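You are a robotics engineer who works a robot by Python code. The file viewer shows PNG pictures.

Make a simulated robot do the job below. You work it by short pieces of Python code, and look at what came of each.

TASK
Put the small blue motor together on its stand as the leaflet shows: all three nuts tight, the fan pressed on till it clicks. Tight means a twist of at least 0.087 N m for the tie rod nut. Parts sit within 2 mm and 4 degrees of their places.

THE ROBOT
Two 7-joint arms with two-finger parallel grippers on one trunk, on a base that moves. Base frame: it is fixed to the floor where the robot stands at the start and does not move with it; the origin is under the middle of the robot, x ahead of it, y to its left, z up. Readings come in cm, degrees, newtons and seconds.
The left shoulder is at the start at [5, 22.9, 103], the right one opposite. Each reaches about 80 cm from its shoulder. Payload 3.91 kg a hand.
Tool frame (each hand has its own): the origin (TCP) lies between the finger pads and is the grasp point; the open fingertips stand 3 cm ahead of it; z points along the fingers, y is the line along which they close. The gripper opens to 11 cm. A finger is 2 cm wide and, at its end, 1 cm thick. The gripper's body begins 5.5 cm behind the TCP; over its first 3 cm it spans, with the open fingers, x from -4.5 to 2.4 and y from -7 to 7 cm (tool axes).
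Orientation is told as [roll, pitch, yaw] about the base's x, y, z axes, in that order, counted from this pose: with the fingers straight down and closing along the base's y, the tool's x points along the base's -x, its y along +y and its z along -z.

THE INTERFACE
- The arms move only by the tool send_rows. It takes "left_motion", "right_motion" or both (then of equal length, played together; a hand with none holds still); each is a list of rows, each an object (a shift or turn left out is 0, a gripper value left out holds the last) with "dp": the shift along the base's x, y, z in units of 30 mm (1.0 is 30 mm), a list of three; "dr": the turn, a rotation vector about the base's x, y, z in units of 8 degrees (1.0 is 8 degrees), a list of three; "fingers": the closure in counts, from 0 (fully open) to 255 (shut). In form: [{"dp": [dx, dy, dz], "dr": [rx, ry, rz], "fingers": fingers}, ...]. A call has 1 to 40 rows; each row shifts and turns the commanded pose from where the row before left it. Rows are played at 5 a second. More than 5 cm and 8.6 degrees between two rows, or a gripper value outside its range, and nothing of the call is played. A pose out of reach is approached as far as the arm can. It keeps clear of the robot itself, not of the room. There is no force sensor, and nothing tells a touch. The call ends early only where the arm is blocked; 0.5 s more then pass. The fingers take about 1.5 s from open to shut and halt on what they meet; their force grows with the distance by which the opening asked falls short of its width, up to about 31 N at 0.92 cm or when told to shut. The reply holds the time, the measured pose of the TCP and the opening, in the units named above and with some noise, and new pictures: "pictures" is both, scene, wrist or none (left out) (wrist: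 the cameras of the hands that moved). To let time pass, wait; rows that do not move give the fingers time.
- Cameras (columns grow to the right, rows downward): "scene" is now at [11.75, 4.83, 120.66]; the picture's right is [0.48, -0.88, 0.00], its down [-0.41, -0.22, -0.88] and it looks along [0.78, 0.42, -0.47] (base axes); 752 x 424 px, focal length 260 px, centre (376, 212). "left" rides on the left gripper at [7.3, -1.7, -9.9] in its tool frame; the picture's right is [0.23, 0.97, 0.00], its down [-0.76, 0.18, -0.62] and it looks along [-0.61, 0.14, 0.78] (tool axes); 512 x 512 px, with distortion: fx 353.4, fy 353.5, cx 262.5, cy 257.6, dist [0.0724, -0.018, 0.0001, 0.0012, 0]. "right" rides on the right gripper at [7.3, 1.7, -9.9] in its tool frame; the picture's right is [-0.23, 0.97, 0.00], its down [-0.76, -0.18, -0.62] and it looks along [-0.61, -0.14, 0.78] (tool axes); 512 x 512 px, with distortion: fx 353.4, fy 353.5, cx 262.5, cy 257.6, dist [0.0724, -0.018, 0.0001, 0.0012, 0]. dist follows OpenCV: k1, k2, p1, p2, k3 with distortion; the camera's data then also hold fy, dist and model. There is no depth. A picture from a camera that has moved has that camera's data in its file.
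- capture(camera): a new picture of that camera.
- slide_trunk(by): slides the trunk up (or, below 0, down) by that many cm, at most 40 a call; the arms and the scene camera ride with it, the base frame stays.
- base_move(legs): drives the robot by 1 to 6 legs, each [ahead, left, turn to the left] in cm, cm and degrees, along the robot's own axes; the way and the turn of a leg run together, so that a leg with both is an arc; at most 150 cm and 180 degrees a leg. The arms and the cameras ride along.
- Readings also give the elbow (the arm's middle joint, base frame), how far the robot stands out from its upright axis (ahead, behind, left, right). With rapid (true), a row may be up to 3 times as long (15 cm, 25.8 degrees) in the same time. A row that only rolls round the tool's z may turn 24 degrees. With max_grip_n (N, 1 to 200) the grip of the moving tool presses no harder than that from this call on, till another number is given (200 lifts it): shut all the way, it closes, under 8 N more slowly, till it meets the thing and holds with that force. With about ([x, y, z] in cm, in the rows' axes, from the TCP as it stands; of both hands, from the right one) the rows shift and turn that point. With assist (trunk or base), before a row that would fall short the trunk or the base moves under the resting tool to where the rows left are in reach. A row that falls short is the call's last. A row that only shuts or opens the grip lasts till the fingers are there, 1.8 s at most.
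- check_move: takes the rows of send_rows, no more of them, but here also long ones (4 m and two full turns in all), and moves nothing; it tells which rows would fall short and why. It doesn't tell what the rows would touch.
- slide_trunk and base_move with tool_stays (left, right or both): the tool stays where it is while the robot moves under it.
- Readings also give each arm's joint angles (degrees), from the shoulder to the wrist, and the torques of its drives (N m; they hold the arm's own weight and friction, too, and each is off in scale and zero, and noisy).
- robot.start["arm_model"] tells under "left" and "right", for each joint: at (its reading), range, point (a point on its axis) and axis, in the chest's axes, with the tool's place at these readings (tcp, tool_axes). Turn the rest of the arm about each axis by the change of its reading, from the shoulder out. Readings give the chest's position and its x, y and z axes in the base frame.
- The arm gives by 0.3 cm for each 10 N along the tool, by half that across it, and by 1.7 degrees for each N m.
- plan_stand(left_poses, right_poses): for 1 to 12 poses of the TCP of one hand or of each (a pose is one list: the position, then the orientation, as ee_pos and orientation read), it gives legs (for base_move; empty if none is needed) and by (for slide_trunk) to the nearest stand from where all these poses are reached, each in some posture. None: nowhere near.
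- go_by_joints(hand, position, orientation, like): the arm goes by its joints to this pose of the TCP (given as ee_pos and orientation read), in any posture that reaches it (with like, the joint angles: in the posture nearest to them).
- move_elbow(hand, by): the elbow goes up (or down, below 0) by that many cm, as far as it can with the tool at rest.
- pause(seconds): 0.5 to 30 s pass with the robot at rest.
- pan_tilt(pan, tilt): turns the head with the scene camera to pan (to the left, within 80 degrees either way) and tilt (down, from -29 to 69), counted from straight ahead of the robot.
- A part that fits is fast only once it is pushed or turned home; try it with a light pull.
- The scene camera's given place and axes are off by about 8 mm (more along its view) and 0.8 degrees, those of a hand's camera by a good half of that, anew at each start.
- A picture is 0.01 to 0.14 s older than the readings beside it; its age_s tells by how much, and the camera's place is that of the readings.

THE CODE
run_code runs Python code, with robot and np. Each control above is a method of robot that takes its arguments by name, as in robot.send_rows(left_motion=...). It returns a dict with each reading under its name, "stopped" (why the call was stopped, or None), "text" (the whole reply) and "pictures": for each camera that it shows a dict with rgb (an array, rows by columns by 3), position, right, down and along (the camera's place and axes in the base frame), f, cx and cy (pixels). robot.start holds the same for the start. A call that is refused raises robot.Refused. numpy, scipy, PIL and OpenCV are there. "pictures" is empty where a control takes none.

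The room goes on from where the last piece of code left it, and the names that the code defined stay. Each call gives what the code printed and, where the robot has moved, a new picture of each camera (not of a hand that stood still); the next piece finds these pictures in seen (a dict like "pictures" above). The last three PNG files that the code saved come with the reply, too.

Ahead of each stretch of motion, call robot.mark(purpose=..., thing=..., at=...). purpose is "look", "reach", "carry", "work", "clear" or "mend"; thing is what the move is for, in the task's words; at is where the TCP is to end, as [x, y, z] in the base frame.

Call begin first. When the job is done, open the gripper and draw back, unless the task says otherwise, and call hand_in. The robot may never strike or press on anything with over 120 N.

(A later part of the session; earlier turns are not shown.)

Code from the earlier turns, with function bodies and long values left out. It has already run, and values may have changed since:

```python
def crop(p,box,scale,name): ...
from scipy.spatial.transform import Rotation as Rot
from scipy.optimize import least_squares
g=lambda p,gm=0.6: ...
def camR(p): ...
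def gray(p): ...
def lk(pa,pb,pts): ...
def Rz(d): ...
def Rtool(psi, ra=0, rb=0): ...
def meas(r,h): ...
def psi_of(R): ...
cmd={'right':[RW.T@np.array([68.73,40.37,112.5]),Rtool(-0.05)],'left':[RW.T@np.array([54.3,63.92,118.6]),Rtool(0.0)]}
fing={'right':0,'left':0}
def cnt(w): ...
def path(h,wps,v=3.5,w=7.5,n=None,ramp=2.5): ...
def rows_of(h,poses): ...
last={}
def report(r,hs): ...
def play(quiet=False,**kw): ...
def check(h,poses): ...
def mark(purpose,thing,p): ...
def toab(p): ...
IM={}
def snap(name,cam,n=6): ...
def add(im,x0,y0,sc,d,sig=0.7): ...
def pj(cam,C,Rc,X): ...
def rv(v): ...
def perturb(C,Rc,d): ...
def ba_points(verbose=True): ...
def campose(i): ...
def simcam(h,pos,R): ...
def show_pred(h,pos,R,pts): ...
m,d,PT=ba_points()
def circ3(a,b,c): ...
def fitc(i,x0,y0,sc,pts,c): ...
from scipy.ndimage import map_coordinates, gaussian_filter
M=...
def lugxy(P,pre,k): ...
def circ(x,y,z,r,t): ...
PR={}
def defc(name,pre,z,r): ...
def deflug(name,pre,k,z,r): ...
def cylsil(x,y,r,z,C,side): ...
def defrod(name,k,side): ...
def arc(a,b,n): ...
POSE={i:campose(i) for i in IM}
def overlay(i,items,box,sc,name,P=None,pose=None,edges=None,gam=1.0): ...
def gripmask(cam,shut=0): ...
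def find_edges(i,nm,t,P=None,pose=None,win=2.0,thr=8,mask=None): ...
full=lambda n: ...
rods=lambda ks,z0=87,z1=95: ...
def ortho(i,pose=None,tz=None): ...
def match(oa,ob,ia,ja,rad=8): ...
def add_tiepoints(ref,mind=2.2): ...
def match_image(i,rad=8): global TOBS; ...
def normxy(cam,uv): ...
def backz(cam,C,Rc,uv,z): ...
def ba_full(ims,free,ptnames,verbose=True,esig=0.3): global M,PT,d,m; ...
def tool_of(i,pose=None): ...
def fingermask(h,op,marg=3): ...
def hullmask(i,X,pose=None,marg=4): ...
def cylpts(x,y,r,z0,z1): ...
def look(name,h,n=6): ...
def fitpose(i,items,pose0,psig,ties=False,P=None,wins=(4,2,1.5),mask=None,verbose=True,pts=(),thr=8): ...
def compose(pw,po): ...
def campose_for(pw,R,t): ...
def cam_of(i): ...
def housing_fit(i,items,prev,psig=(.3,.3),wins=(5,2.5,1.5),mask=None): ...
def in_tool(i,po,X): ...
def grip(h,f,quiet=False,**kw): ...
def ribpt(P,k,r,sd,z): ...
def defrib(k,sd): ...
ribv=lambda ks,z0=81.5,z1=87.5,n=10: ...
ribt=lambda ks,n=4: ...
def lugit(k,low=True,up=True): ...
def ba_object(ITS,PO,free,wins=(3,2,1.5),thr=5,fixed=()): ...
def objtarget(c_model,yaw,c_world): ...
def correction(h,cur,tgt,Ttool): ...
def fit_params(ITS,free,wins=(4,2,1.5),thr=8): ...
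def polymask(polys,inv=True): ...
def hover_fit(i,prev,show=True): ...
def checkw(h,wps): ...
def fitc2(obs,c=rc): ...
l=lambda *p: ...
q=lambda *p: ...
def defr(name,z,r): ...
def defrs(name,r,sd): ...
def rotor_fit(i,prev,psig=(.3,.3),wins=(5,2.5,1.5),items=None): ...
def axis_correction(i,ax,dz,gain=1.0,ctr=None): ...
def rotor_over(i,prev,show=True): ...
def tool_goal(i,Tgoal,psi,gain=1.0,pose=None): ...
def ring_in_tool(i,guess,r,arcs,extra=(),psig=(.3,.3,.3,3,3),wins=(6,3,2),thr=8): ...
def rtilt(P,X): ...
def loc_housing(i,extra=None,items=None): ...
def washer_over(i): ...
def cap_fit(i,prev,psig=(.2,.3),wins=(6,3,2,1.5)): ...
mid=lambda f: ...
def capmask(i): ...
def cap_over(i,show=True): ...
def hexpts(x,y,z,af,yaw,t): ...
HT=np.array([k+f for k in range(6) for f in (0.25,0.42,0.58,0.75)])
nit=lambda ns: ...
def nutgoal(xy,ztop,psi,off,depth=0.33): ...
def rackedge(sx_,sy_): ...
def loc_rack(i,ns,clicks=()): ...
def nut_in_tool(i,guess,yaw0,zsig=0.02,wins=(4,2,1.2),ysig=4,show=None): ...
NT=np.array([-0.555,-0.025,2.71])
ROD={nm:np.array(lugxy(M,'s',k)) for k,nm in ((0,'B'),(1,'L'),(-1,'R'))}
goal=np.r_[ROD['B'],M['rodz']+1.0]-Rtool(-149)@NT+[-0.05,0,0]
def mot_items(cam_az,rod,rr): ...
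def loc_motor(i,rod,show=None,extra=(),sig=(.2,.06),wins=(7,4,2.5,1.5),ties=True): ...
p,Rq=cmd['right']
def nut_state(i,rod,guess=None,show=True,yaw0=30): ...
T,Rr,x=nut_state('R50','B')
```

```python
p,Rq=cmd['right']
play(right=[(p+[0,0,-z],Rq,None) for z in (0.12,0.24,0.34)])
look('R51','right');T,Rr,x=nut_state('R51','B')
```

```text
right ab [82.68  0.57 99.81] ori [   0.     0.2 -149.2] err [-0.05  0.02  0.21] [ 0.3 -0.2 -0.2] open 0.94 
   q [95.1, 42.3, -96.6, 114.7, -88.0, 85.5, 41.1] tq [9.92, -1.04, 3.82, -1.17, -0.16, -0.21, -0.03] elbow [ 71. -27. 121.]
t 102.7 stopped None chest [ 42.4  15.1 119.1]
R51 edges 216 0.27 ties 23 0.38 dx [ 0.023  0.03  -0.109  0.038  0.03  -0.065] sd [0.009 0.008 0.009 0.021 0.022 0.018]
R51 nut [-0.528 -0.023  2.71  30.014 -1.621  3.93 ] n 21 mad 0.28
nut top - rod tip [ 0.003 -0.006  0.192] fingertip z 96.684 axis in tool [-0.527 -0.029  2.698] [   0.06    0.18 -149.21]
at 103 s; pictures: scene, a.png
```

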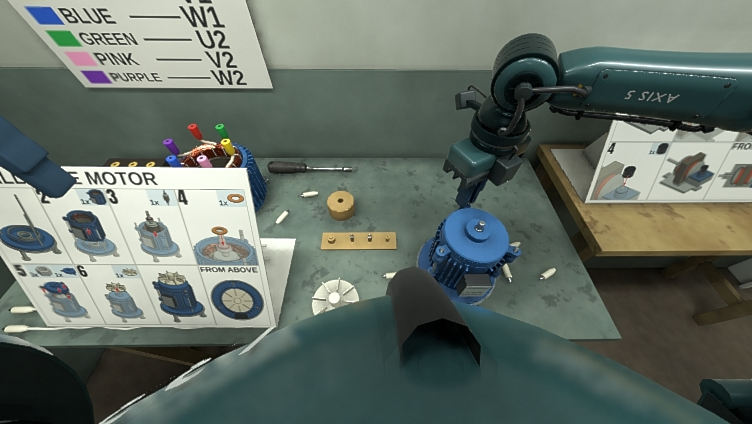

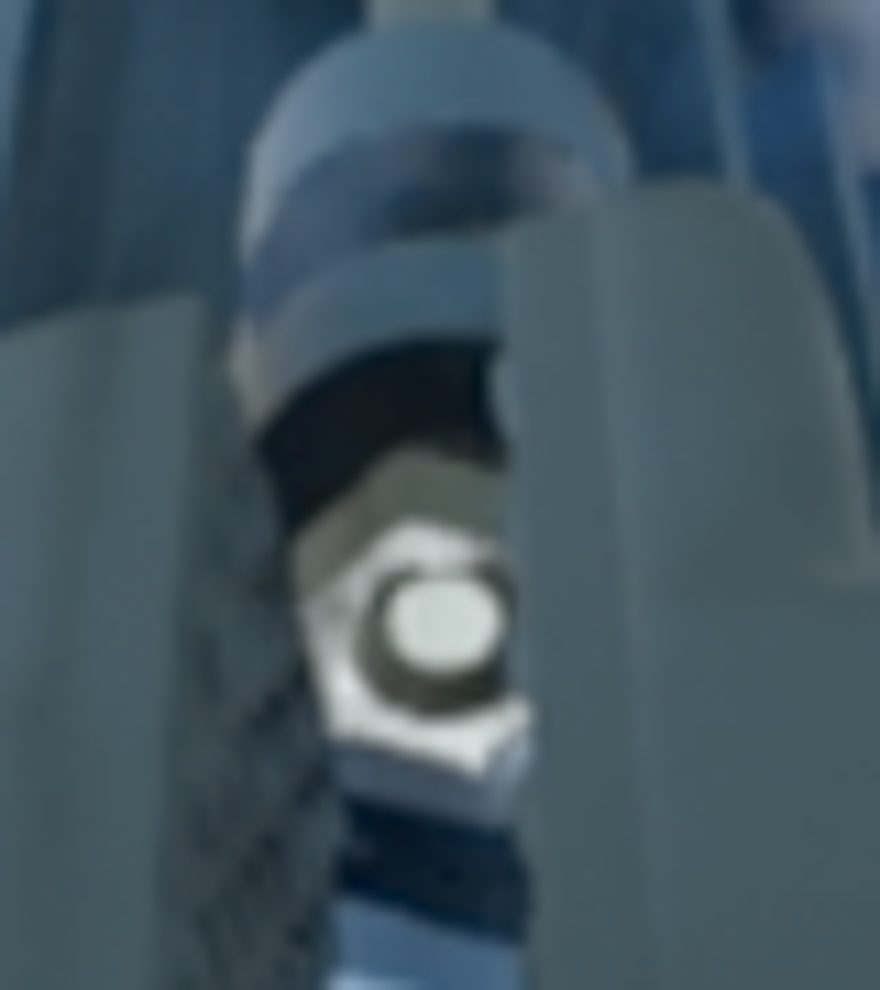

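```python
def about(p,Rq,axis_xy,deg,dz=0):
    c=np.r_[axis_xy,p[2]];return c+Rz(deg)@(p-c)+[0,0,dz],Rz(deg)@Rq
p,Rq=cmd['right'];AX=(p+Rq@[-0.527,-0.029,2.7])[:2];print(AX)
mark('work','tie rod nut',p)
rows=[(*about(p,Rq,AX,-65*f,0.2),None) for f in (0,0.08,0.2,0.33,0.46,0.59,0.72,0.85,0.95,1)]
play(right=rows,max_grip_n=200)
look('R52','right');T,Rr,x=nut_state('R52','B',guess=[-0.53,-0.02,2.71])
```

```text
[82.26   0.294]
right ab [82.59  0.09 99.88] ori [ -0.2   0.  146. ] err [-0.1   0.12  0.08] [ 0.2 -0.2 -0. ] open 0.94 
   q [95.6, 43.4, -97.0, 115.1, -87.6, 85.3, 105.3] tq [11.9, 0.69, 5.51, -0.87, -0.22, 0.61, 0.06] elbow [ 71. -28. 121.]
t 105.1 stopped None chest [ 42.4  15.  119. ]
R52 edges 274 0.24 ties 12 0.21 dx [-0.015  0.044 -0.052 -0.093  0.006 -0.024] sd [0.006 0.007 0.007 0.023 0.017 0.019]
R52 nut [-0.518 -0.035  2.71  30.999 -4.663  1.887] n 15 mad 0.18
nut top - rod tip [ 0.031 -0.048  0.187] fingertip z 96.677 axis in tool [-0.57  -0.057  2.701] [ -0.21  -0.06 145.98]
at 105 s; pictures: scene, right, a.png
```

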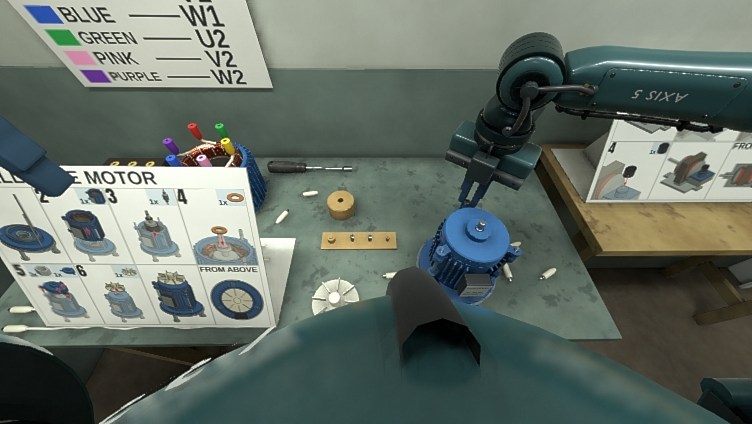

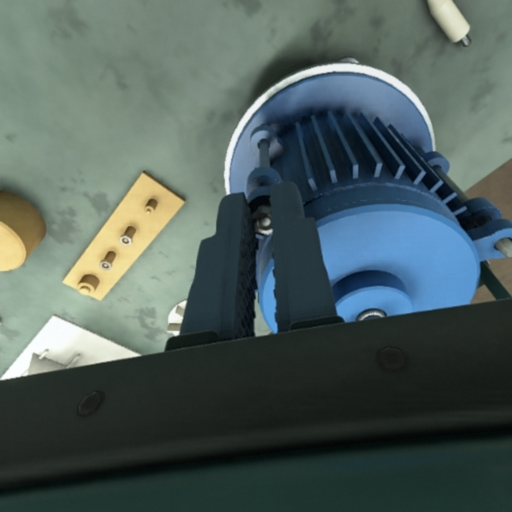

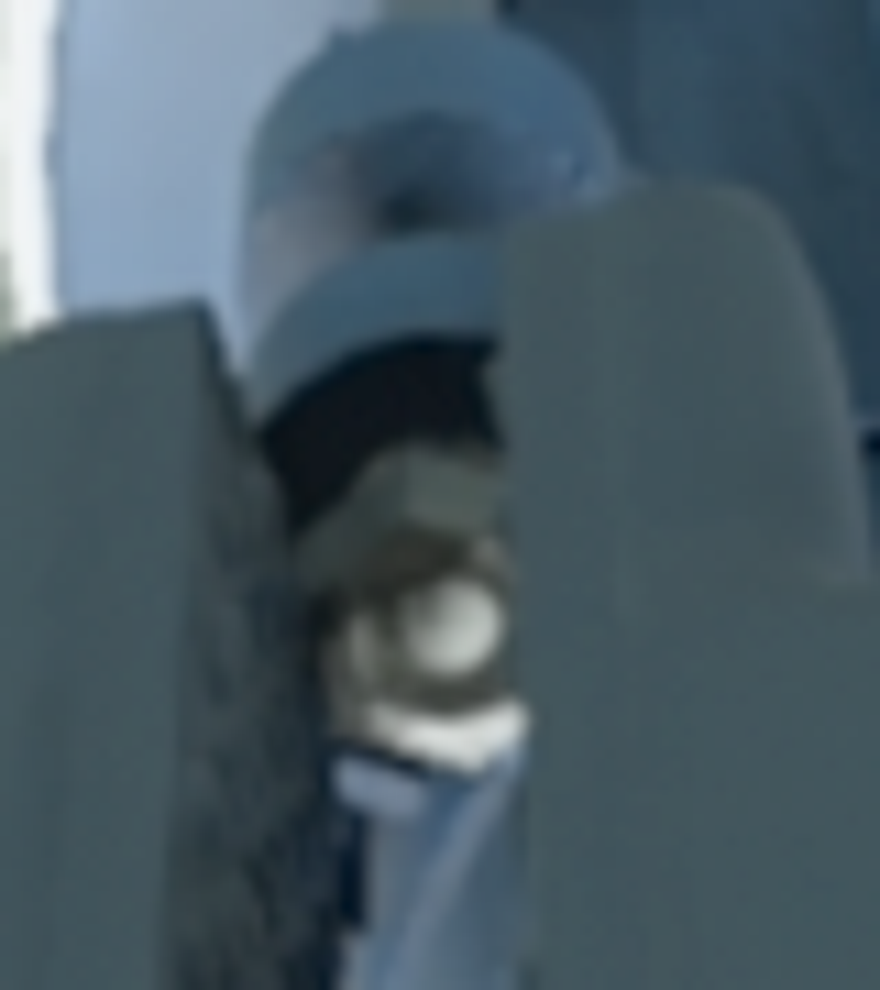

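```python
PSI0={'B':-179.0,'L':-64.0,'R':-114.0};SIDE={'B':-1,'L':-1,'R':1}
ST=dict(rod='B',ax=np.array([82.26,0.294]),z=cmd['right'][0][2]+0.1,tilt=np.array([-0.15,0,0]),off=0.6,turn=65.0)
def spose(th_,z=None):
    R=rv(ST['tilt'])@Rtool(PSI0[ST['rod']]+th_);o=Rtool(PSI0[ST['rod']]+th_)@np.array([SIDE[ST['rod']]*ST['off'],-0.03,0])
    return np.r_[ST['ax']-o[:2],ST['z'] if z is None else z],R
def sweep(a,b,n,z0=None,z1=None):
    z0=ST['z'] if z0 is None else z0;z1=z0 if z1 is None else z1
    return [(*spose(a+(b-a)*k/n,z0+(z1-z0)*k/n),None) for k in range(1,n+1)]
OPEN=cnt(1.5)
p,Rq=cmd['right']
rows=[(p,Rq,OPEN)]+sweep(-35,38,4)+[(*spose(38),None)]
play(right=rows,rapid=True)
def axis_state(i,show=True):
    T,Rr=loc_motor(i,ST['rod']);a=Rr.T@(np.r_[ROD[ST['rod']],T[2]-2.7]-T)
    want=np.array([SIDE[ST['rod']]*ST['off'],-0.03,a[2]]);dv=Rr@(a-want)
    print('fingertip z',round(float((T+Rr@[0,0,3])[2]),3),'axis in tool',a.round(3),'shift wanted',dv[:2].round(3),psi_of(Rr).round(2),'open',IM[i]['open'])
    if show: crop(g(IM[i],0.7),(220,165,310,260),11,'a.png')
    return T,Rr,dv
look('R53','right');T,Rr,dv=axis_state('R53')
```

```text
right ab [82.8   0.73 99.86] ori [  -0.1   -0.2 -140.6] err [ 0.06  0.08 -0.04] [0.1 0.2 0.4] open 1.52 
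   q [94.1, 41.9, -95.4, 114.1, -88.1, 86.5, 32.4] tq [12.26, -1.09, 6.14, -1.22, 0.17, 0.15, 0.04] elbow [ 71. -27. 121.]
t 106.8 stopped None chest [ 42.4  15.1 119.2]
R53 edges 230 0.26 ties 33 0.34 dx [ 0.006  0.041 -0.107  0.039  0.051 -0.128] sd [0.008 0.007 0.008 0.02  0.018 0.016]
fingertip z 96.76 axis in tool [-0.677 -0.042  2.703] shift wanted [-0.067 -0.04 ] [   0.01   -0.24 -140.52] open 1.52
at 107 s; pictures: scene, right, a.png
```

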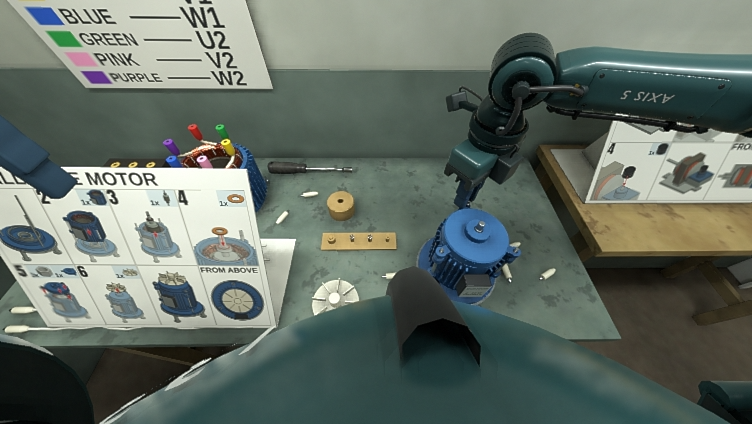

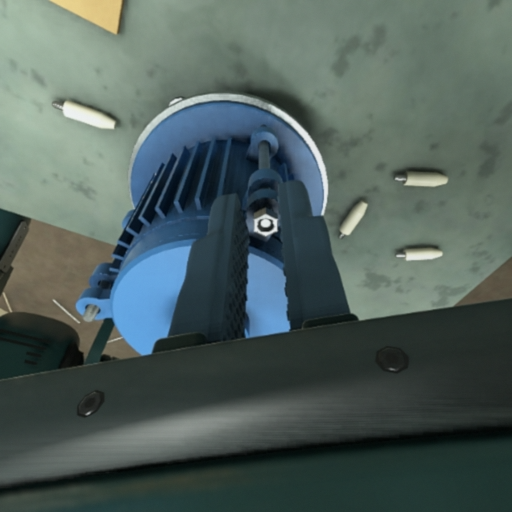

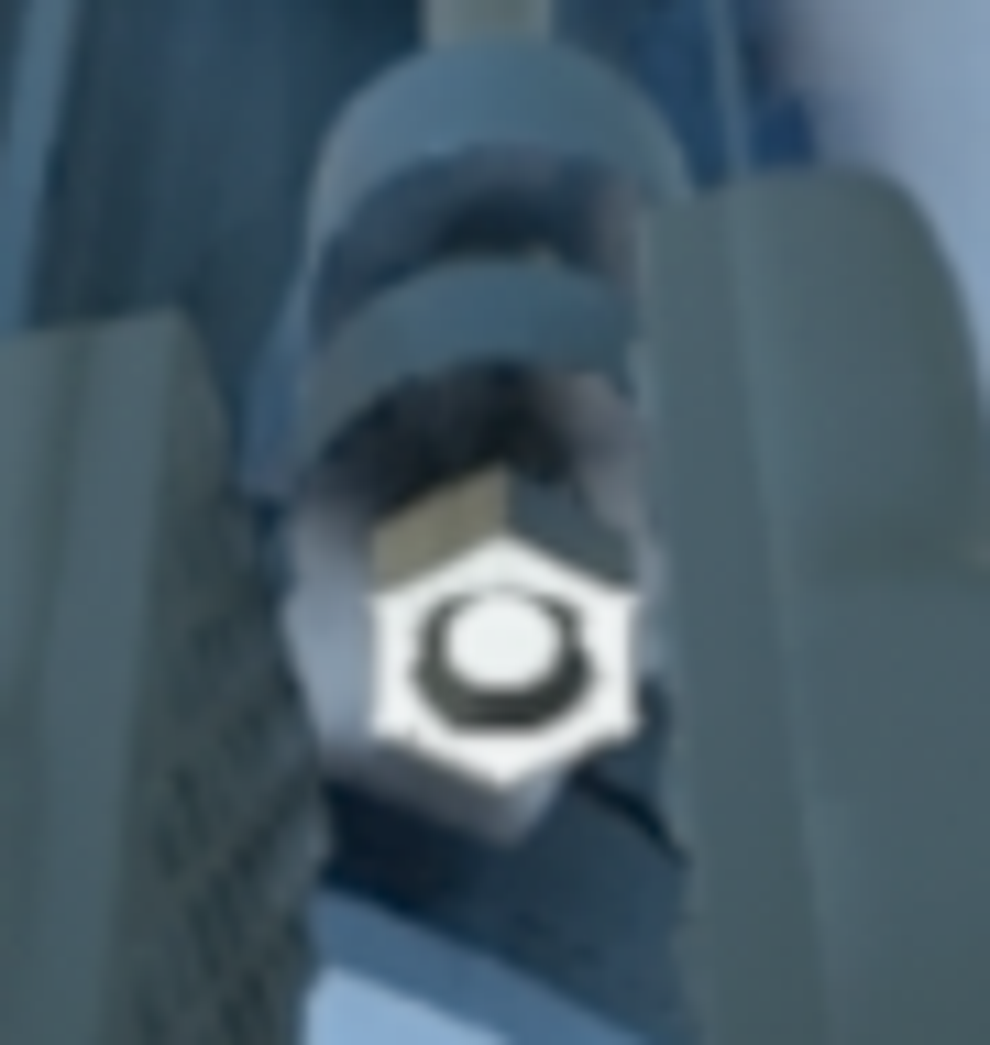

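```python
def nut_world(i,rod,z0,show=None):
    best=None;mk=fingermask('right',IM[i]['open'],marg=0)
    PR['_w']=lambda P,t,C:hexpts(P['x'],P['y'],P['z'],1.0,P['w'],t);PR['_wo']=lambda P,t,C:circ(P['x'],P['y'],P['z'],0.33,np.radians(t))
    img=gray(IM[i]).astype(float);C,Rc=POSE[i]
    # coarse: the bright top face against its surround
    for z in z0+np.arange(-0.25,0.26,0.04):
        for w in range(0,60,4):
            tt=np.arange(0.05,6,0.1)
            a=pj('right',C,Rc,hexpts(*ROD[rod],z,0.88,w,tt))-.5;b=pj('right',C,Rc,hexpts(*ROD[rod],z,1.12,w,tt))-.5
            ok=~mk[b[:,1].astype(int),b[:,0].astype(int)]
            sc=np.abs(map_coordinates(img,a[ok].T[::-1],order=1)-map_coordinates(img,b[ok].T[::-1],order=1)).mean()
            if best is None or sc>best[0]: best=(sc,z,w)
    x0=np.r_[ROD[rod],best[1],best[2]];x=x0.copy()
    for win in (1.5,1.0):
        P=dict(zip('xyzw',x));es=[e for e in (find_edges(i,nm,t,P=P,win=win,thr=10,mask=mk) for nm,t in (('_w',HT),)) if len(e['t'])]
        def f(x):
            P=dict(zip('xyzw',x));return np.r_[np.concatenate([((pj('right',C,Rc,PR[e['nm']](P,e['t'],None))-e['uv'])*e['n']).sum(1) for e in es])/0.3,(x-x0)/[.004,.004,.3,10]]
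        q=least_squares(f,x,loss='cauchy',f_scale=1.5);x=q.x
    print('nut top',round(x[2],3),'gap over lug',round(x[2]-0.5-M['clz'],3),'flats',round(x[3]%60,1),'n',len(q.fun)-4,'mad',round(np.median(abs(q.fun))*.44,2))
    if show: overlay(i,[('_w',HT)],(220,165,310,260),11,show,P=dict(zip('xyzw',x)),gam=0.7)
    return x
x=nut_world('R53','B',96.95)
ST['ax']=ST['ax']+[-0.04,-0.02];ST['z']-=0.07
def cycles(n,hi=38,lo=-38,pitch=0.1,quiet=False):
    rows=[]
    for c in range(n):
        dz=-pitch*(hi-lo)/360
        rows+=[(*spose(hi),255)]+sweep(hi,lo,4,ST['z'],ST['z']+dz);ST['z']+=dz
        rows+=[(*spose(lo),None),(*spose(lo),OPEN)]+sweep(lo,hi,4)+[(*spose(hi),None)];ST['turn']+=hi-lo
    return play(right=rows,rapid=True,quiet=quiet)
play(right=[(*spose(38),None)],quiet=True)
cycles(3)
look('R54','right');T,Rr,dv=axis_state('R54',False);x=nut_world('R54','B',96.9,'a.png');print('turned',ST['turn'])
```

```text
nut top 96.929 gap over lug 0.399 flats 53.2 n 23 mad 0.19
right ab [82.65  0.66 99.65] ori [   0.    -0.2 -140.8] err [-0.05  0.03 -0.12] [0.  0.2 0.2] open 1.52 
   q [95.3, 42.0, -96.3, 114.5, -87.4, 86.0, 32.8] tq [12.18, -0.56, 5.81, -1.18, 0.02, 0.16, 0.01] elbow [ 71. -27. 121.]
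t 115.6 stopped None chest [ 42.3  15.1 118.7]
R54 edges 230 0.27 ties 29 0.37 dx [ 0.021  0.044 -0.094 -0.058  0.049  0.007] sd [0.008 0.007 0.008 0.019 0.019 0.016]
fingertip z 96.577 axis in tool [-0.603  0.016  2.702] shift wanted [ 0.026 -0.038] [  -0.     -0.18 -140.89] open 1.52
nut top 96.873 gap over lug 0.342 flats 46.2 n 20 mad 0.27
turned 293.0
at 116 s; pictures: scene, a.png
```

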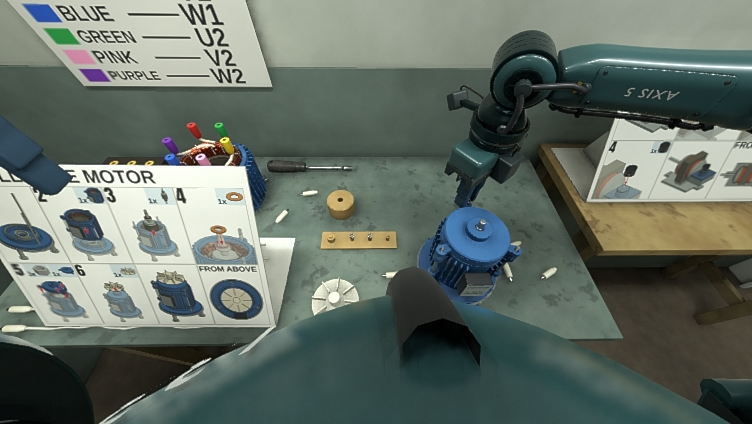

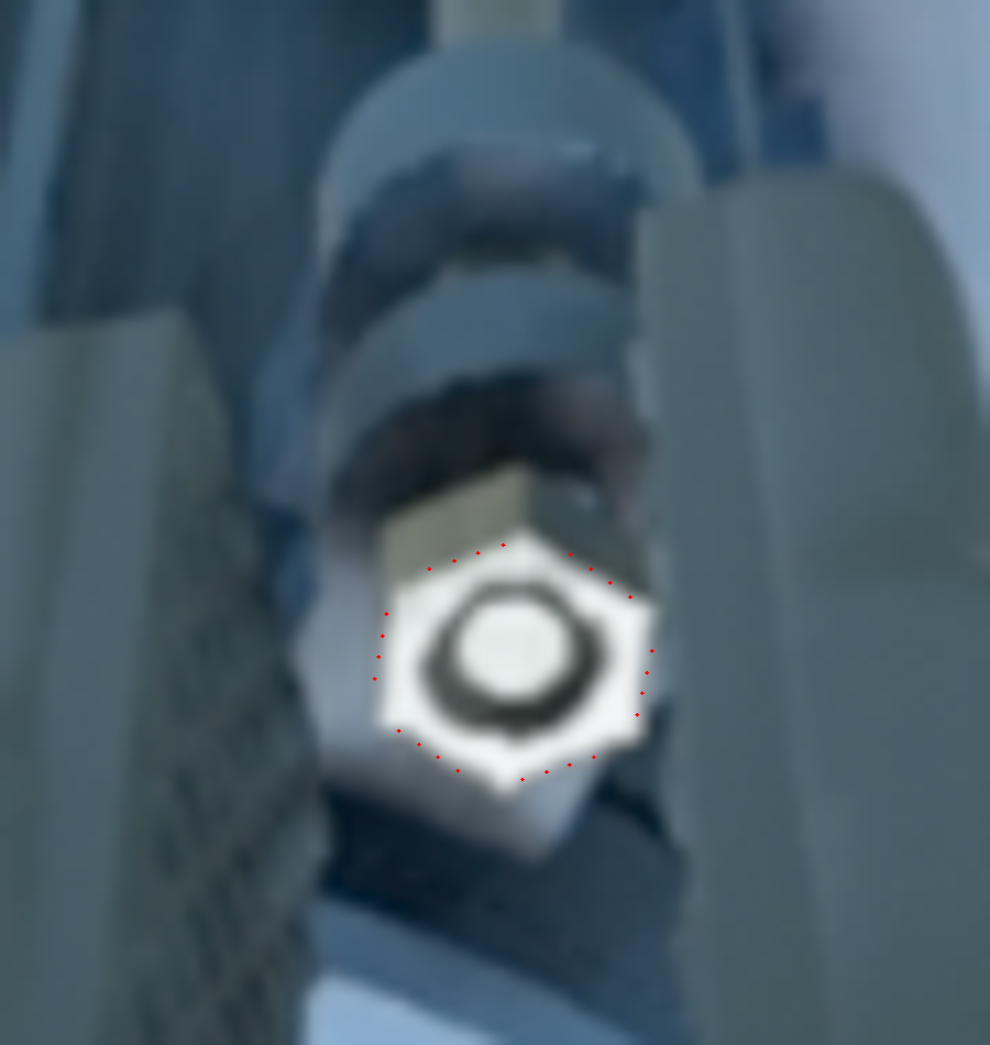

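```python
OPEN=cnt(1.42);ST['off']=0.62;ST['z']+=0.05
play(right=[(*spose(43),None),(*spose(47),None)])
look('R55','right');T,Rr,dv=axis_state('R55',False);x=nut_world('R55','B',96.87)
crop(g(IM['R55'],0.7),(190,165,340,300),7,'a.png')
```

```text
right ab [82.72  0.87 99.74] ori [   0.     0.2 -131.8] err [ 0.06  0.15 -0.08] [ 0.3 -0.1  0.2] open 1.52 
   q [95.0, 42.0, -95.8, 114.5, -87.8, 86.0, 24.0] tq [12.23, -0.29, 5.26, -0.36, 0.26, 0.7, -0.1] elbow [ 72. -27. 121.]
t 116.4 stopped None chest [ 42.4  15.1 118.7]
R55 edges 246 0.27 ties 28 0.29 dx [ 0.03   0.057 -0.073 -0.098 -0.034 -0.008] sd [0.007 0.007 0.007 0.02  0.018 0.017]
fingertip z 96.598 axis in tool [-0.788 -0.016  2.698] shift wanted [-0.102 -0.134] [   0.02    0.18 -131.86] open 1.52
nut top 96.874 gap over lug 0.343 flats 55.2 n 22 mad 0.22
at 116 s; pictures: scene, right, a.png
```

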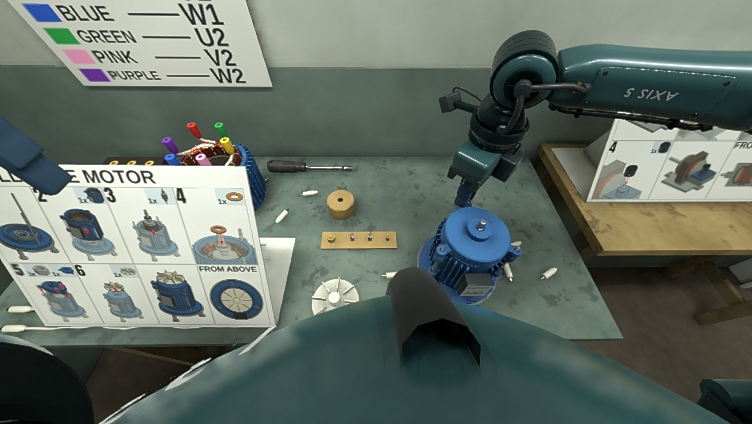

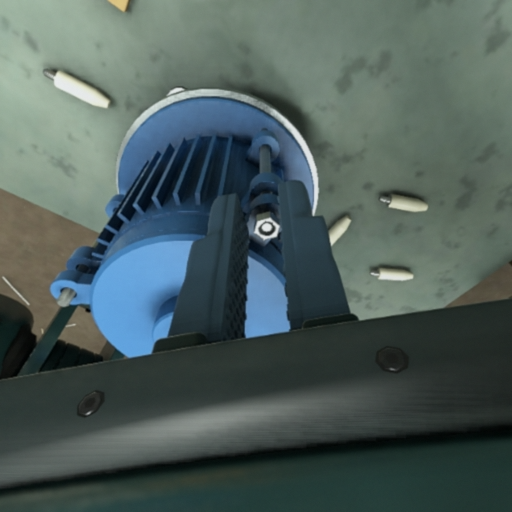

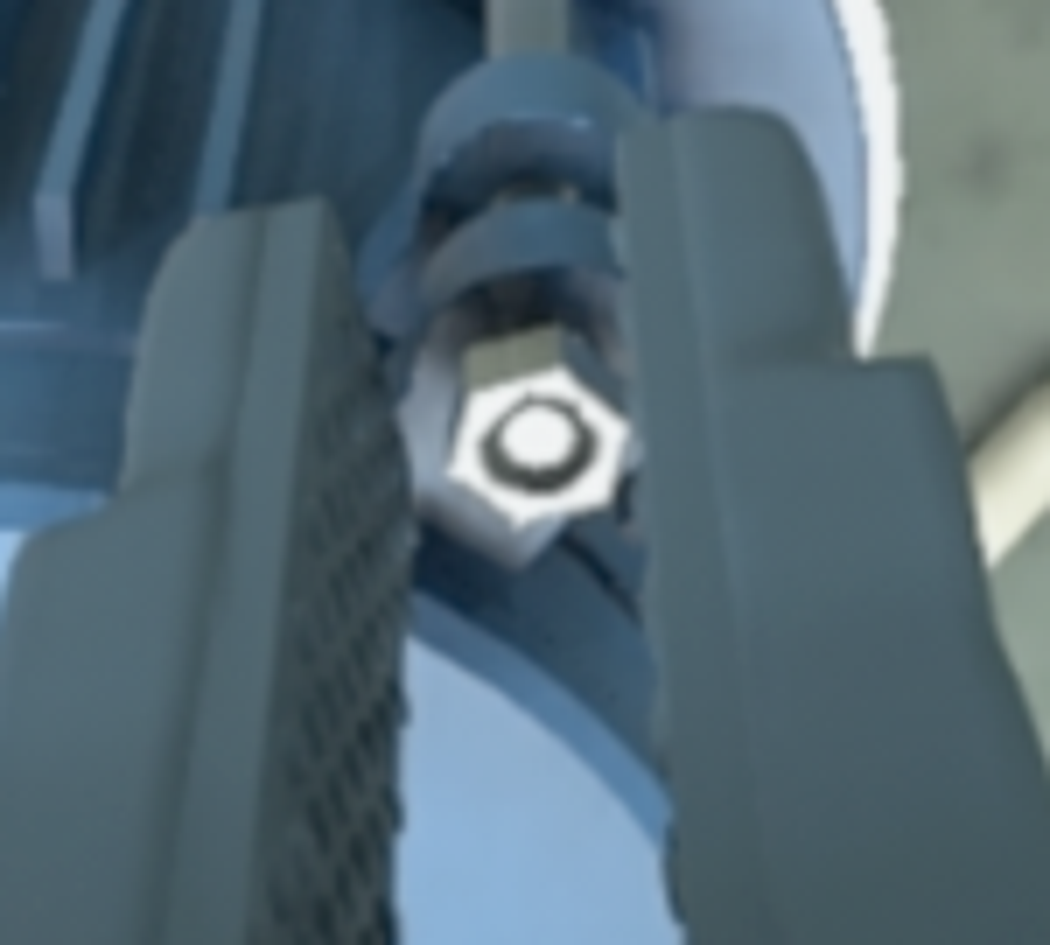

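```python
x=nut_world('R55','B',96.87,'b.png')
OPEN=cnt(1.5);ST['off']=0.58
def cycles(n,hi=30,lo=-30,pitch=0.1,quiet=False,first=()):
    rows=list(first)
    for c in range(n):
        dz=-pitch*(hi-lo)/360
        rows+=[(*spose(hi),255)]+sweep(hi,lo,3,ST['z'],ST['z']+dz);ST['z']+=dz
        rows+=[(*spose(lo),None),(*spose(lo),OPEN)]+sweep(lo,hi,3)+[(*spose(hi),None)];ST['turn']+=hi-lo
    return play(right=rows,rapid=True,quiet=quiet)
ST['turn']=250.0
cycles(6,first=[(*spose(30),None),(*spose(30),None)])
look('R56','right');T,Rr,dv=axis_state('R56',False);x=nut_world('R56','B',96.78,'a.png');print('turned',ST['turn'])
```

```text
nut top 96.874 gap over lug 0.343 flats 55.2 n 22 mad 0.22
right ab [82.62  0.58 99.52] ori [   0.2    0.1 -148.9] err [-0.11  0.04 -0.2 ] [ 0.  -0.2  0.1] open 1.52 
   q [94.5, 42.2, -96.2, 114.5, -88.4, 85.8, 40.8] tq [12.46, 0.19, 5.58, -0.65, 0.13, 0.12, 0.04] elbow [ 72. -27. 121.]
t 130.9 stopped None chest [ 42.3  15.1 119. ]
R56 edges 214 0.28 ties 22 0.41 dx [ 0.019  0.039 -0.106 -0.07  -0.012  0.012] sd [0.009 0.008 0.008 0.022 0.023 0.018]
fingertip z 96.449 axis in tool [-0.646 -0.048  2.699] shift wanted [-0.066 -0.019] [   0.19    0.1  -148.81] open 1.52
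nut top 96.809 gap over lug 0.279 flats 56.6 n 23 mad 0.33
turned 610.0
at 131 s; pictures: scene, right, b.png, a.png
```

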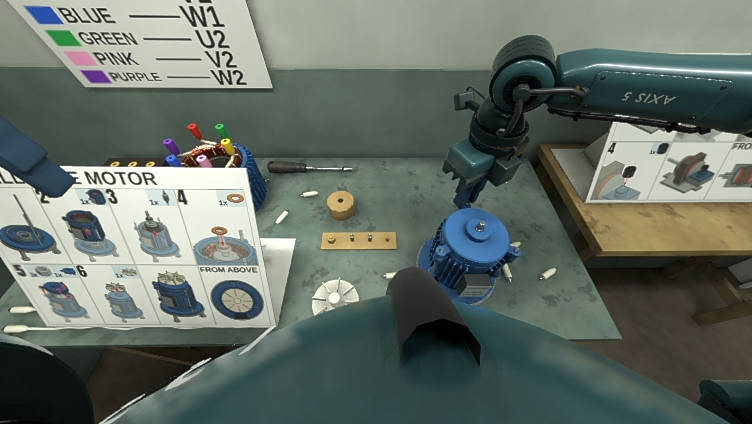

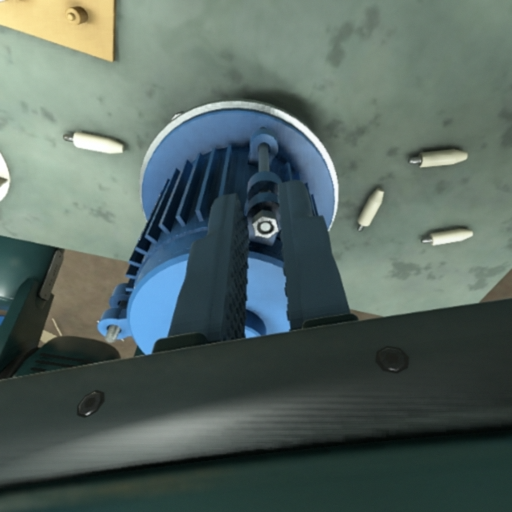

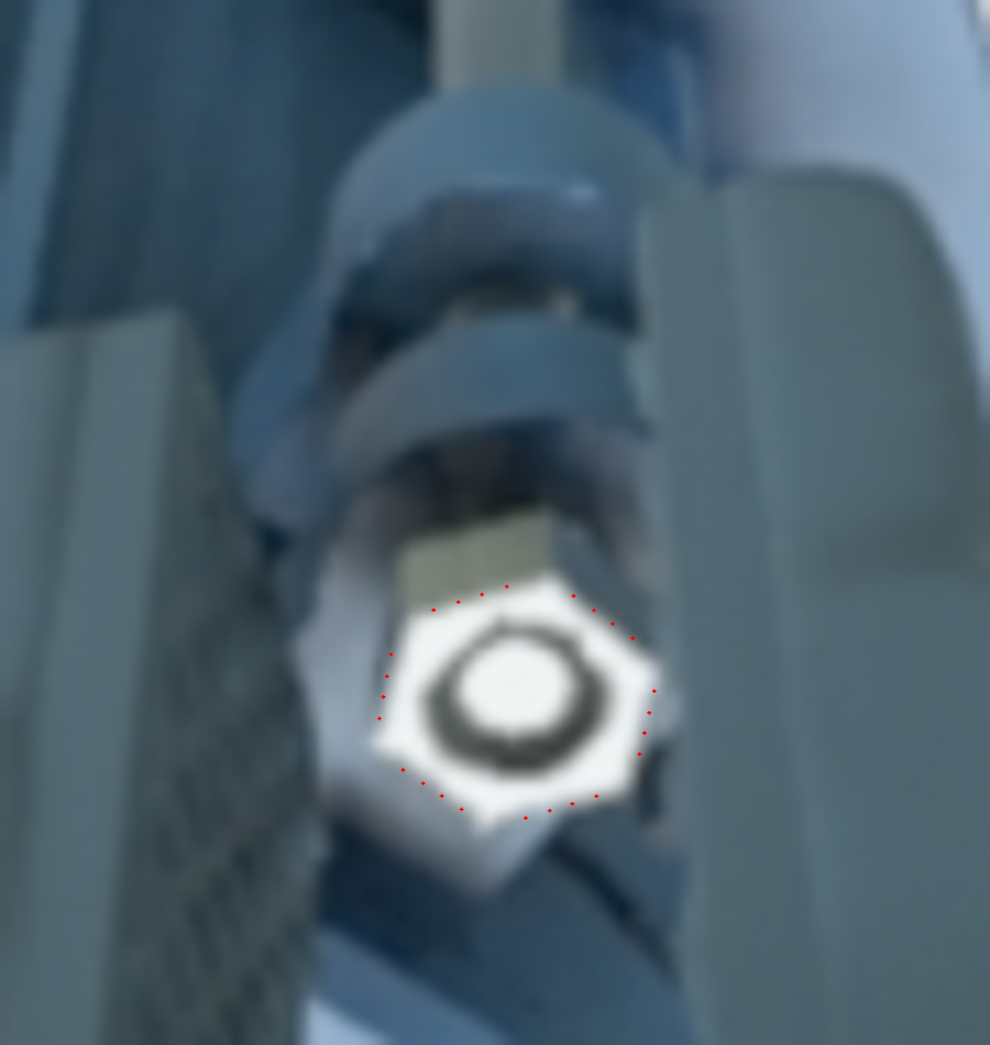

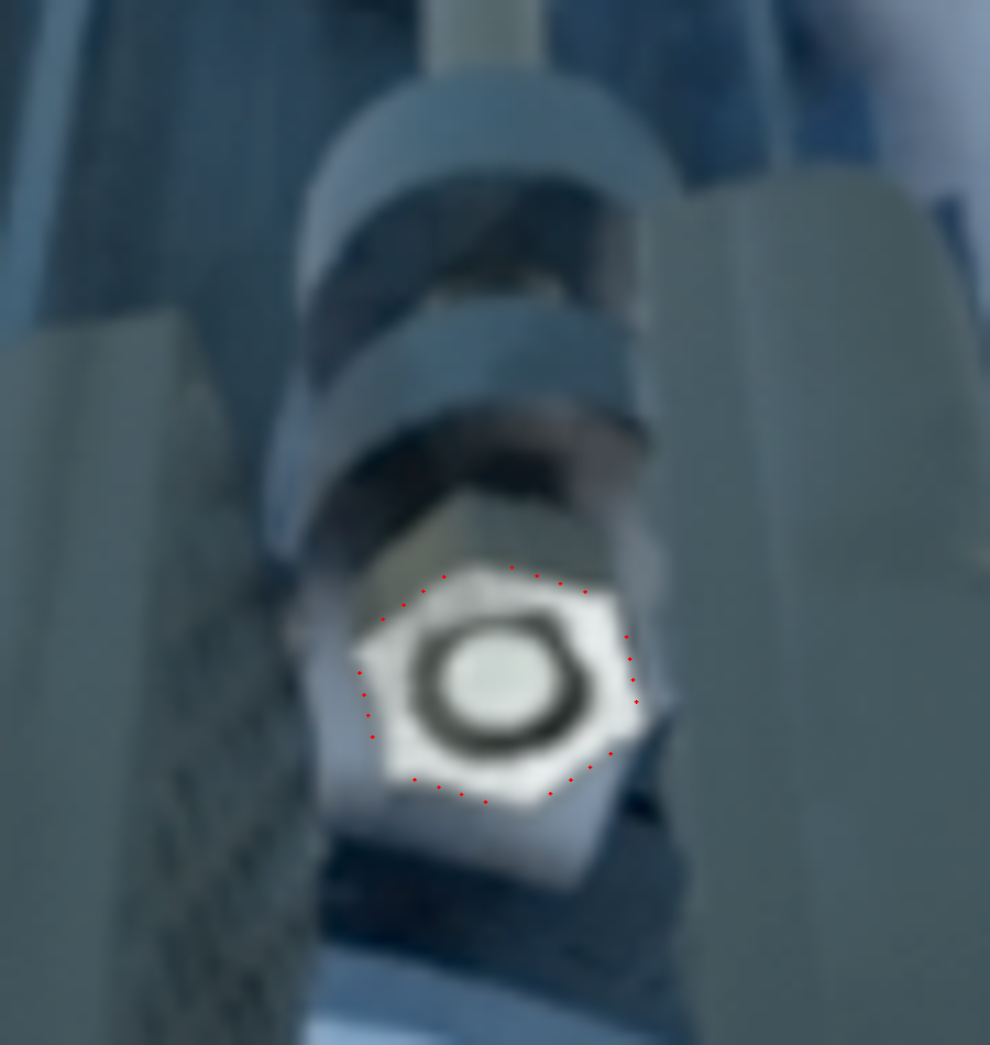

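```python
ST['z']+=0.04;ST['ax']=ST['ax']+[-0.02,-0.02]
cycles(8,pitch=0.08)
look('R57','right');T,Rr,dv=axis_state('R57',False);x=nut_world('R57','B',96.7,'a.png');print('turned',ST['turn'])
```

```text
right ab [82.73  0.49 99.55] ori [  -0.1    0.  -148.8] err [ 0.02 -0.04 -0.1 ] [0.2 0.1 0.2] open 1.52 
   q [94.7, 42.2, -96.8, 114.5, -88.3, 85.3, 40.6] tq [12.0, -0.27, 5.83, -0.34, -0.01, 0.11, 0.08] elbow [ 71. -27. 121.]
t 150.1 stopped None chest [ 42.4  15.  119.2]
R57 edges 214 0.27 ties 25 0.39 dx [ 0.013  0.035 -0.104 -0.087  0.041 -0.023] sd [0.009 0.008 0.009 0.02  0.022 0.017]
fingertip z 96.429 axis in tool [-0.598 -0.04   2.7  ] shift wanted [-0.021 -0.001] [   0.01   -0.03 -148.74] open 1.52
nut top 96.702 gap over lug 0.171 flats 56.9 n 23 mad 0.26
turned 1090.0
at 150 s; pictures: scene, a.png
```

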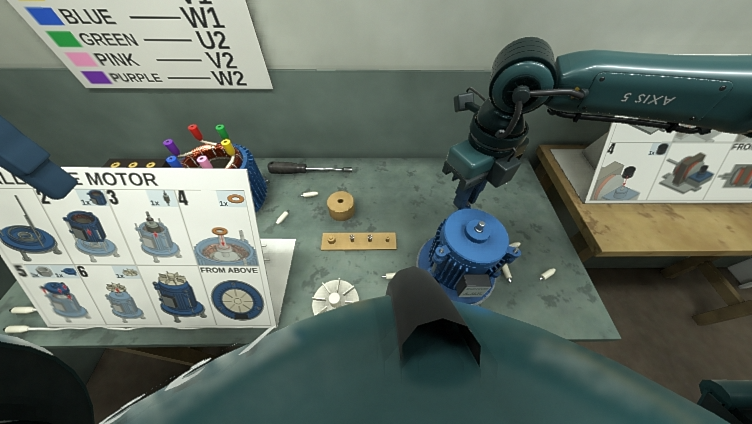

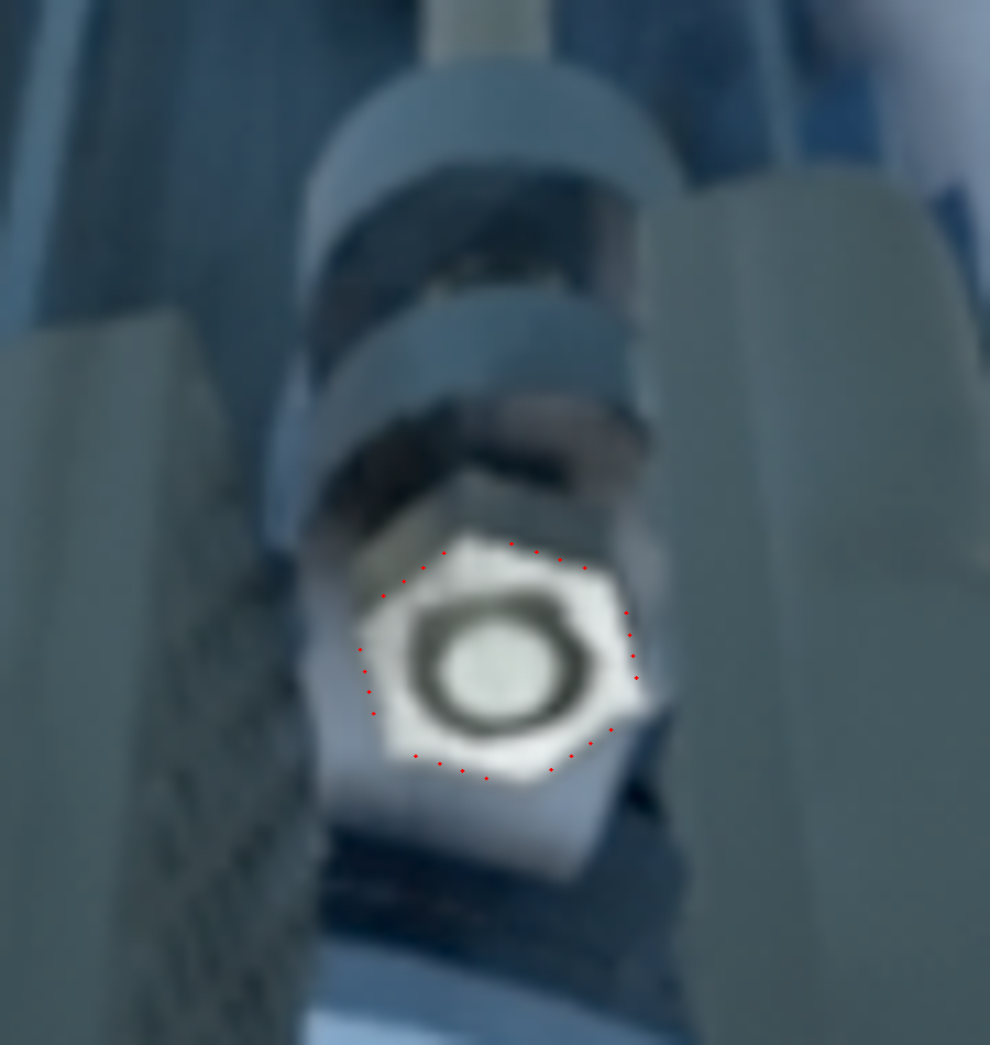

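```python
def stroke(opened,hi=30,lo=-30,pitch=0.08,zmin=None):
    """one flat; ends gripped. opened: fingers are already open at hi"""
    rows=[] if opened else [(*spose(lo),OPEN)]+sweep(lo,hi,3)+[(*spose(hi),None)]
    dz=-pitch*(hi-lo)/360
    if zmin is not None: dz=max(dz,zmin-ST['z'])
    rows+=[(*spose(hi),255)]+sweep(hi,lo,3,ST['z'],ST['z']+dz);ST['z']+=dz;ST['turn']+=hi-lo
    r=play(right=rows,rapid=True,quiet=True);p,R=meas(r,'right')
    print(int(ST['turn']),'open',r['right_opening'],'tq',r['right_joint torques'][4:],'z',round(p[2],2),'psi err',round(Rot.from_matrix(R@cmd['right'][1].T).as_rotvec(degrees=True)[2],2))
    return r
def run_down(nmax,opened,zmin):
    for k in range(nmax):
        r=stroke(opened and k==0,zmin=zmin)
        if r['right_opening']>0.985 or r['right_joint torques'][6]>0.2 or r['stopped']: return True
    return False
ST['z']-=0.03;ZMIN=ST['z']-0.15
seated=run_down(10,True,ZMIN)
look('R58','right');T,Rr,dv=axis_state('R58',False);x=nut_world('R58','B',96.58,'a.png')
```

```text
1150 open 1.52 tq [0.05, 0.2, 0.03] z 99.55 psi err -0.1
R58 edges 171 0.51 ties 4 7.99 dx [ 0.252 -0.142  0.009 -0.285 -0.7   -0.279] sd [0.02  0.012 0.013 0.039 0.065 0.048]
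fingertip z 96.445 axis in tool [-0.325 -0.137  2.703] shift wanted [ 0.275 -0.032] [ -0.9   -0.08 150.69] open 1.52
nut top 96.753 gap over lug 0.222 flats 23.4 n 14 mad 0.25
at 151 s; pictures: scene, right, a.png
```

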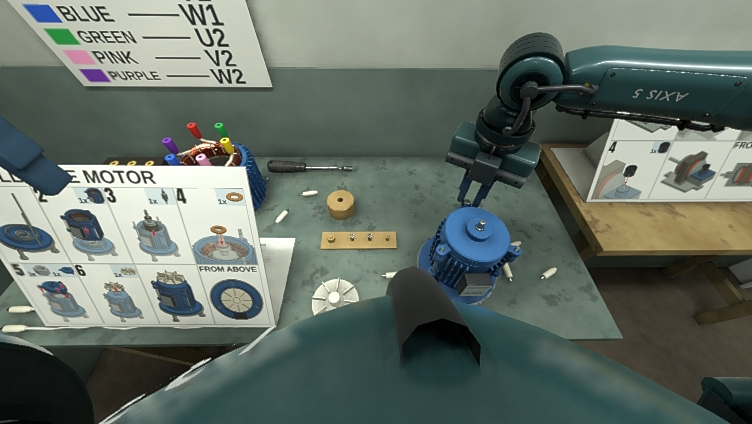

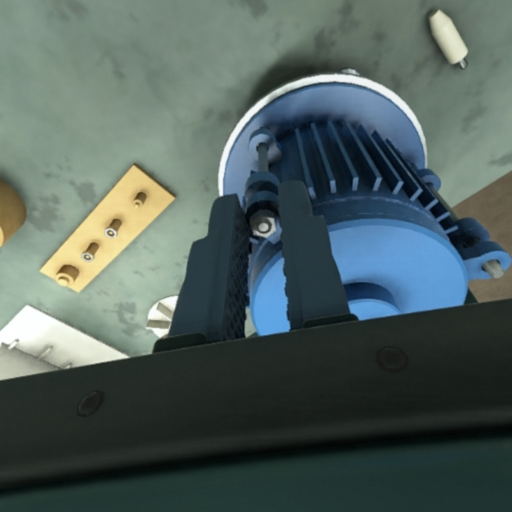

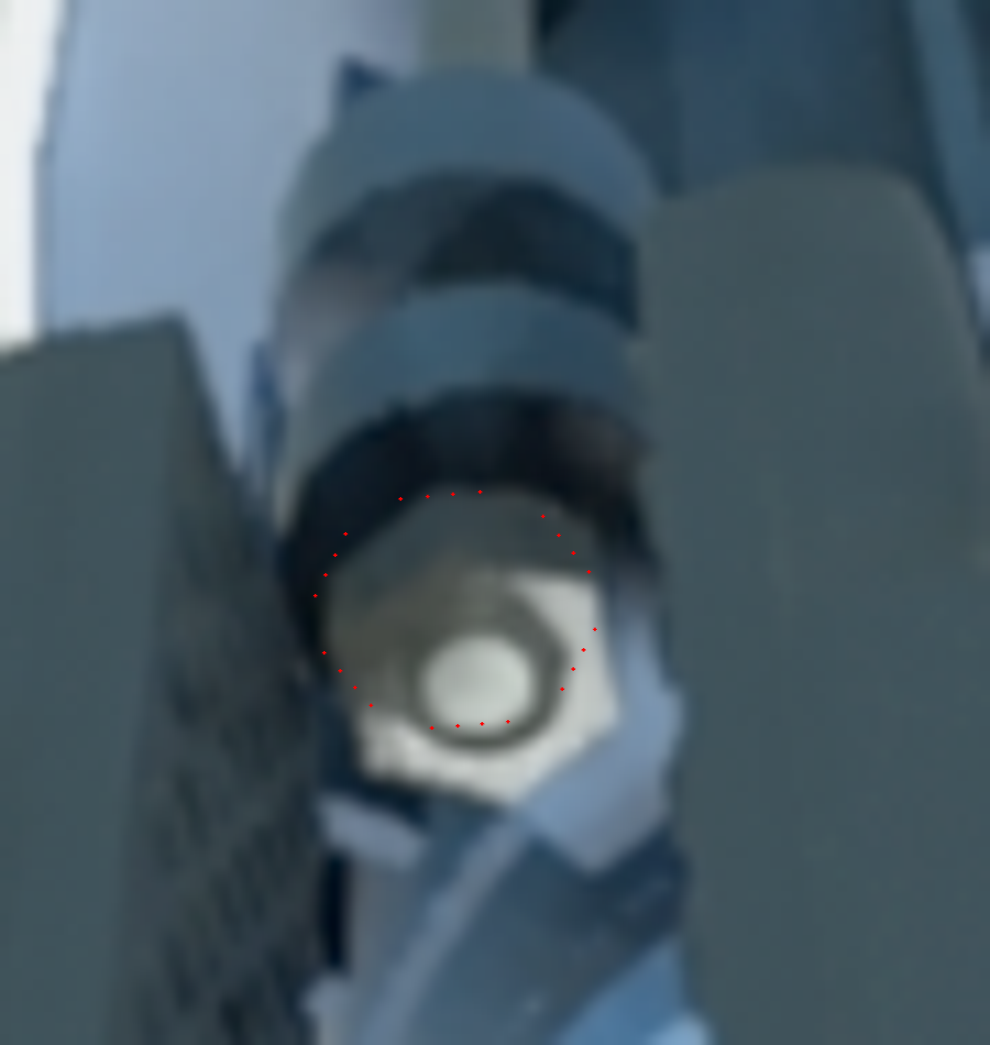

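```python
def play(quiet=False,**kw):
    hs=[h for h in ('left','right') if h in kw];extra={k:v for k,v in kw.items() if k not in hs}
    N=max(len(kw[h]) for h in hs);L={h:list(kw[h])+[kw[h][-1]]*(N-len(kw[h])) for h in hs}
    for i in range(0,N,40):
        r=robot.send_rows(**{h+'_motion':rows_of(h,L[h][i:i+40]) for h in hs},**extra)
        for h in hs:
            for q,Q,f in L[h][i:i+40]:
                cmd[h]=[q,Q]
                if f is not None: fing[h]=f
        last['r']=r
        if r['stopped']: print('STOPPED',r['text']);break
    if not quiet: report(r,hs)
    return r
fing['right']=OPEN
def stroke(state,hi=30,lo=-30,pitch=0.1,zmin=None):
    """one flat; ends gripped. state: 'hi' open at hi, 'lo' open at lo, 'held' gripped at lo"""
    rows={'hi':[],'lo':sweep(lo,hi,3)+[(*spose(hi),None)],'held':[(*spose(lo),OPEN)]+sweep(lo,hi,3)+[(*spose(hi),None)]}[state]
    dz=-pitch*(hi-lo)/360
    if zmin is not None: dz=min(0,max(dz,zmin-ST['z']))
    rows+=[(*spose(hi),255)]+sweep(hi,lo,3,ST['z'],ST['z']+dz);ST['z']+=dz;ST['n']=ST.get('n',0)+1
    r=play(right=rows,rapid=True,quiet=True);p,R=meas(r,'right')
    print(ST['n'],'open',r['right_opening'],'tq',r['right_joint torques'][4:],'z',round(p[2],2),'psi err',round(Rot.from_matrix(R@cmd['right'][1].T).as_rotvec(degrees=True)[2],2))
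    return r
def run_down(nmax,state,zmin):
    for k in range(nmax):
        r=stroke(state if k==0 else 'held',zmin=zmin)
        if r['right_opening']>0.985 or r['right_joint torques'][6]>0.2 or r['stopped']: return True
    return False
def loc_robust(i,rod,**kw):
    best=None;d0=d.get(i,np.zeros(6)).copy()
    for sh in ([0,0,0],[.12,0,0],[-.12,0,0],[0,.12,0],[0,-.12,0],[0,0,.2],[0,0,-.2]):
        d[i]=d0+np.r_[sh,0,0,0]
        import io,contextlib
        with contextlib.redirect_stdout(io.StringIO()): loc_motor0(i,rod,ties=False,**kw)
        sc=sum((abs(e['off'])<0.5).sum() for e in last['es'])
        if best is None or sc>best[0]: best=(sc,POSE[i])
        if sc>175: break
    d[i]=d0;p0=campose(i);d[i]=np.r_[p0[1].T@(best[1][0]-p0[0]),0,0,0]
    return loc_motor0(i,rod,wins=(2.5,2,2,1.5),**kw)
if 'loc_motor0' not in globals(): loc_motor0=loc_motor
loc_motor=loc_robust
seated=run_down(9,'lo',ZMIN)
look('R59','right');T,Rr,dv=axis_state('R59',False);x=nut_world('R59','B',96.58,'a.png')
```

```text
1 open 0.92 tq [0.15, 0.85, 0.03] z 99.61 psi err -0.2
2 open 0.91 tq [0.17, 0.87, 0.12] z 99.58 psi err 0.0
3 open 0.92 tq [0.24, 0.68, 0.07] z 99.43 psi err -0.1
4 open 0.91 tq [-0.13, 0.81, 0.02] z 99.46 psi err -0.1
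5 open 0.92 tq [0.26, 0.87, 0.07] z 99.4 psi err -0.3
6 open 0.92 tq [0.14, 0.9, 0.02] z 99.39 psi err -0.2
7 open 0.91 tq [0.15, 0.95, 0.1] z 99.4 psi err 0.1
8 open 0.92 tq [0.29, 0.97, 0.18] z 99.4 psi err 0.7
9 open 0.92 tq [0.0, 0.81, 0.04] z 99.39 psi err 0.2
R59 edges 238 0.29 ties 16 0.36 dx [ 0.001  0.012  0.005 -0.147  0.007 -0.089] sd [0.007 0.008 0.009 0.024 0.017 0.024]
fingertip z 96.323 axis in tool [-0.621 -0.051  2.7  ] shift wanted [-0.026  0.038] [ -0.25   0.01 151.29] open 0.92
nut top 96.482 gap over lug -0.049 flats 4.5 n 4 mad 0.09
at 176 s; pictures: scene, right, a.png
```

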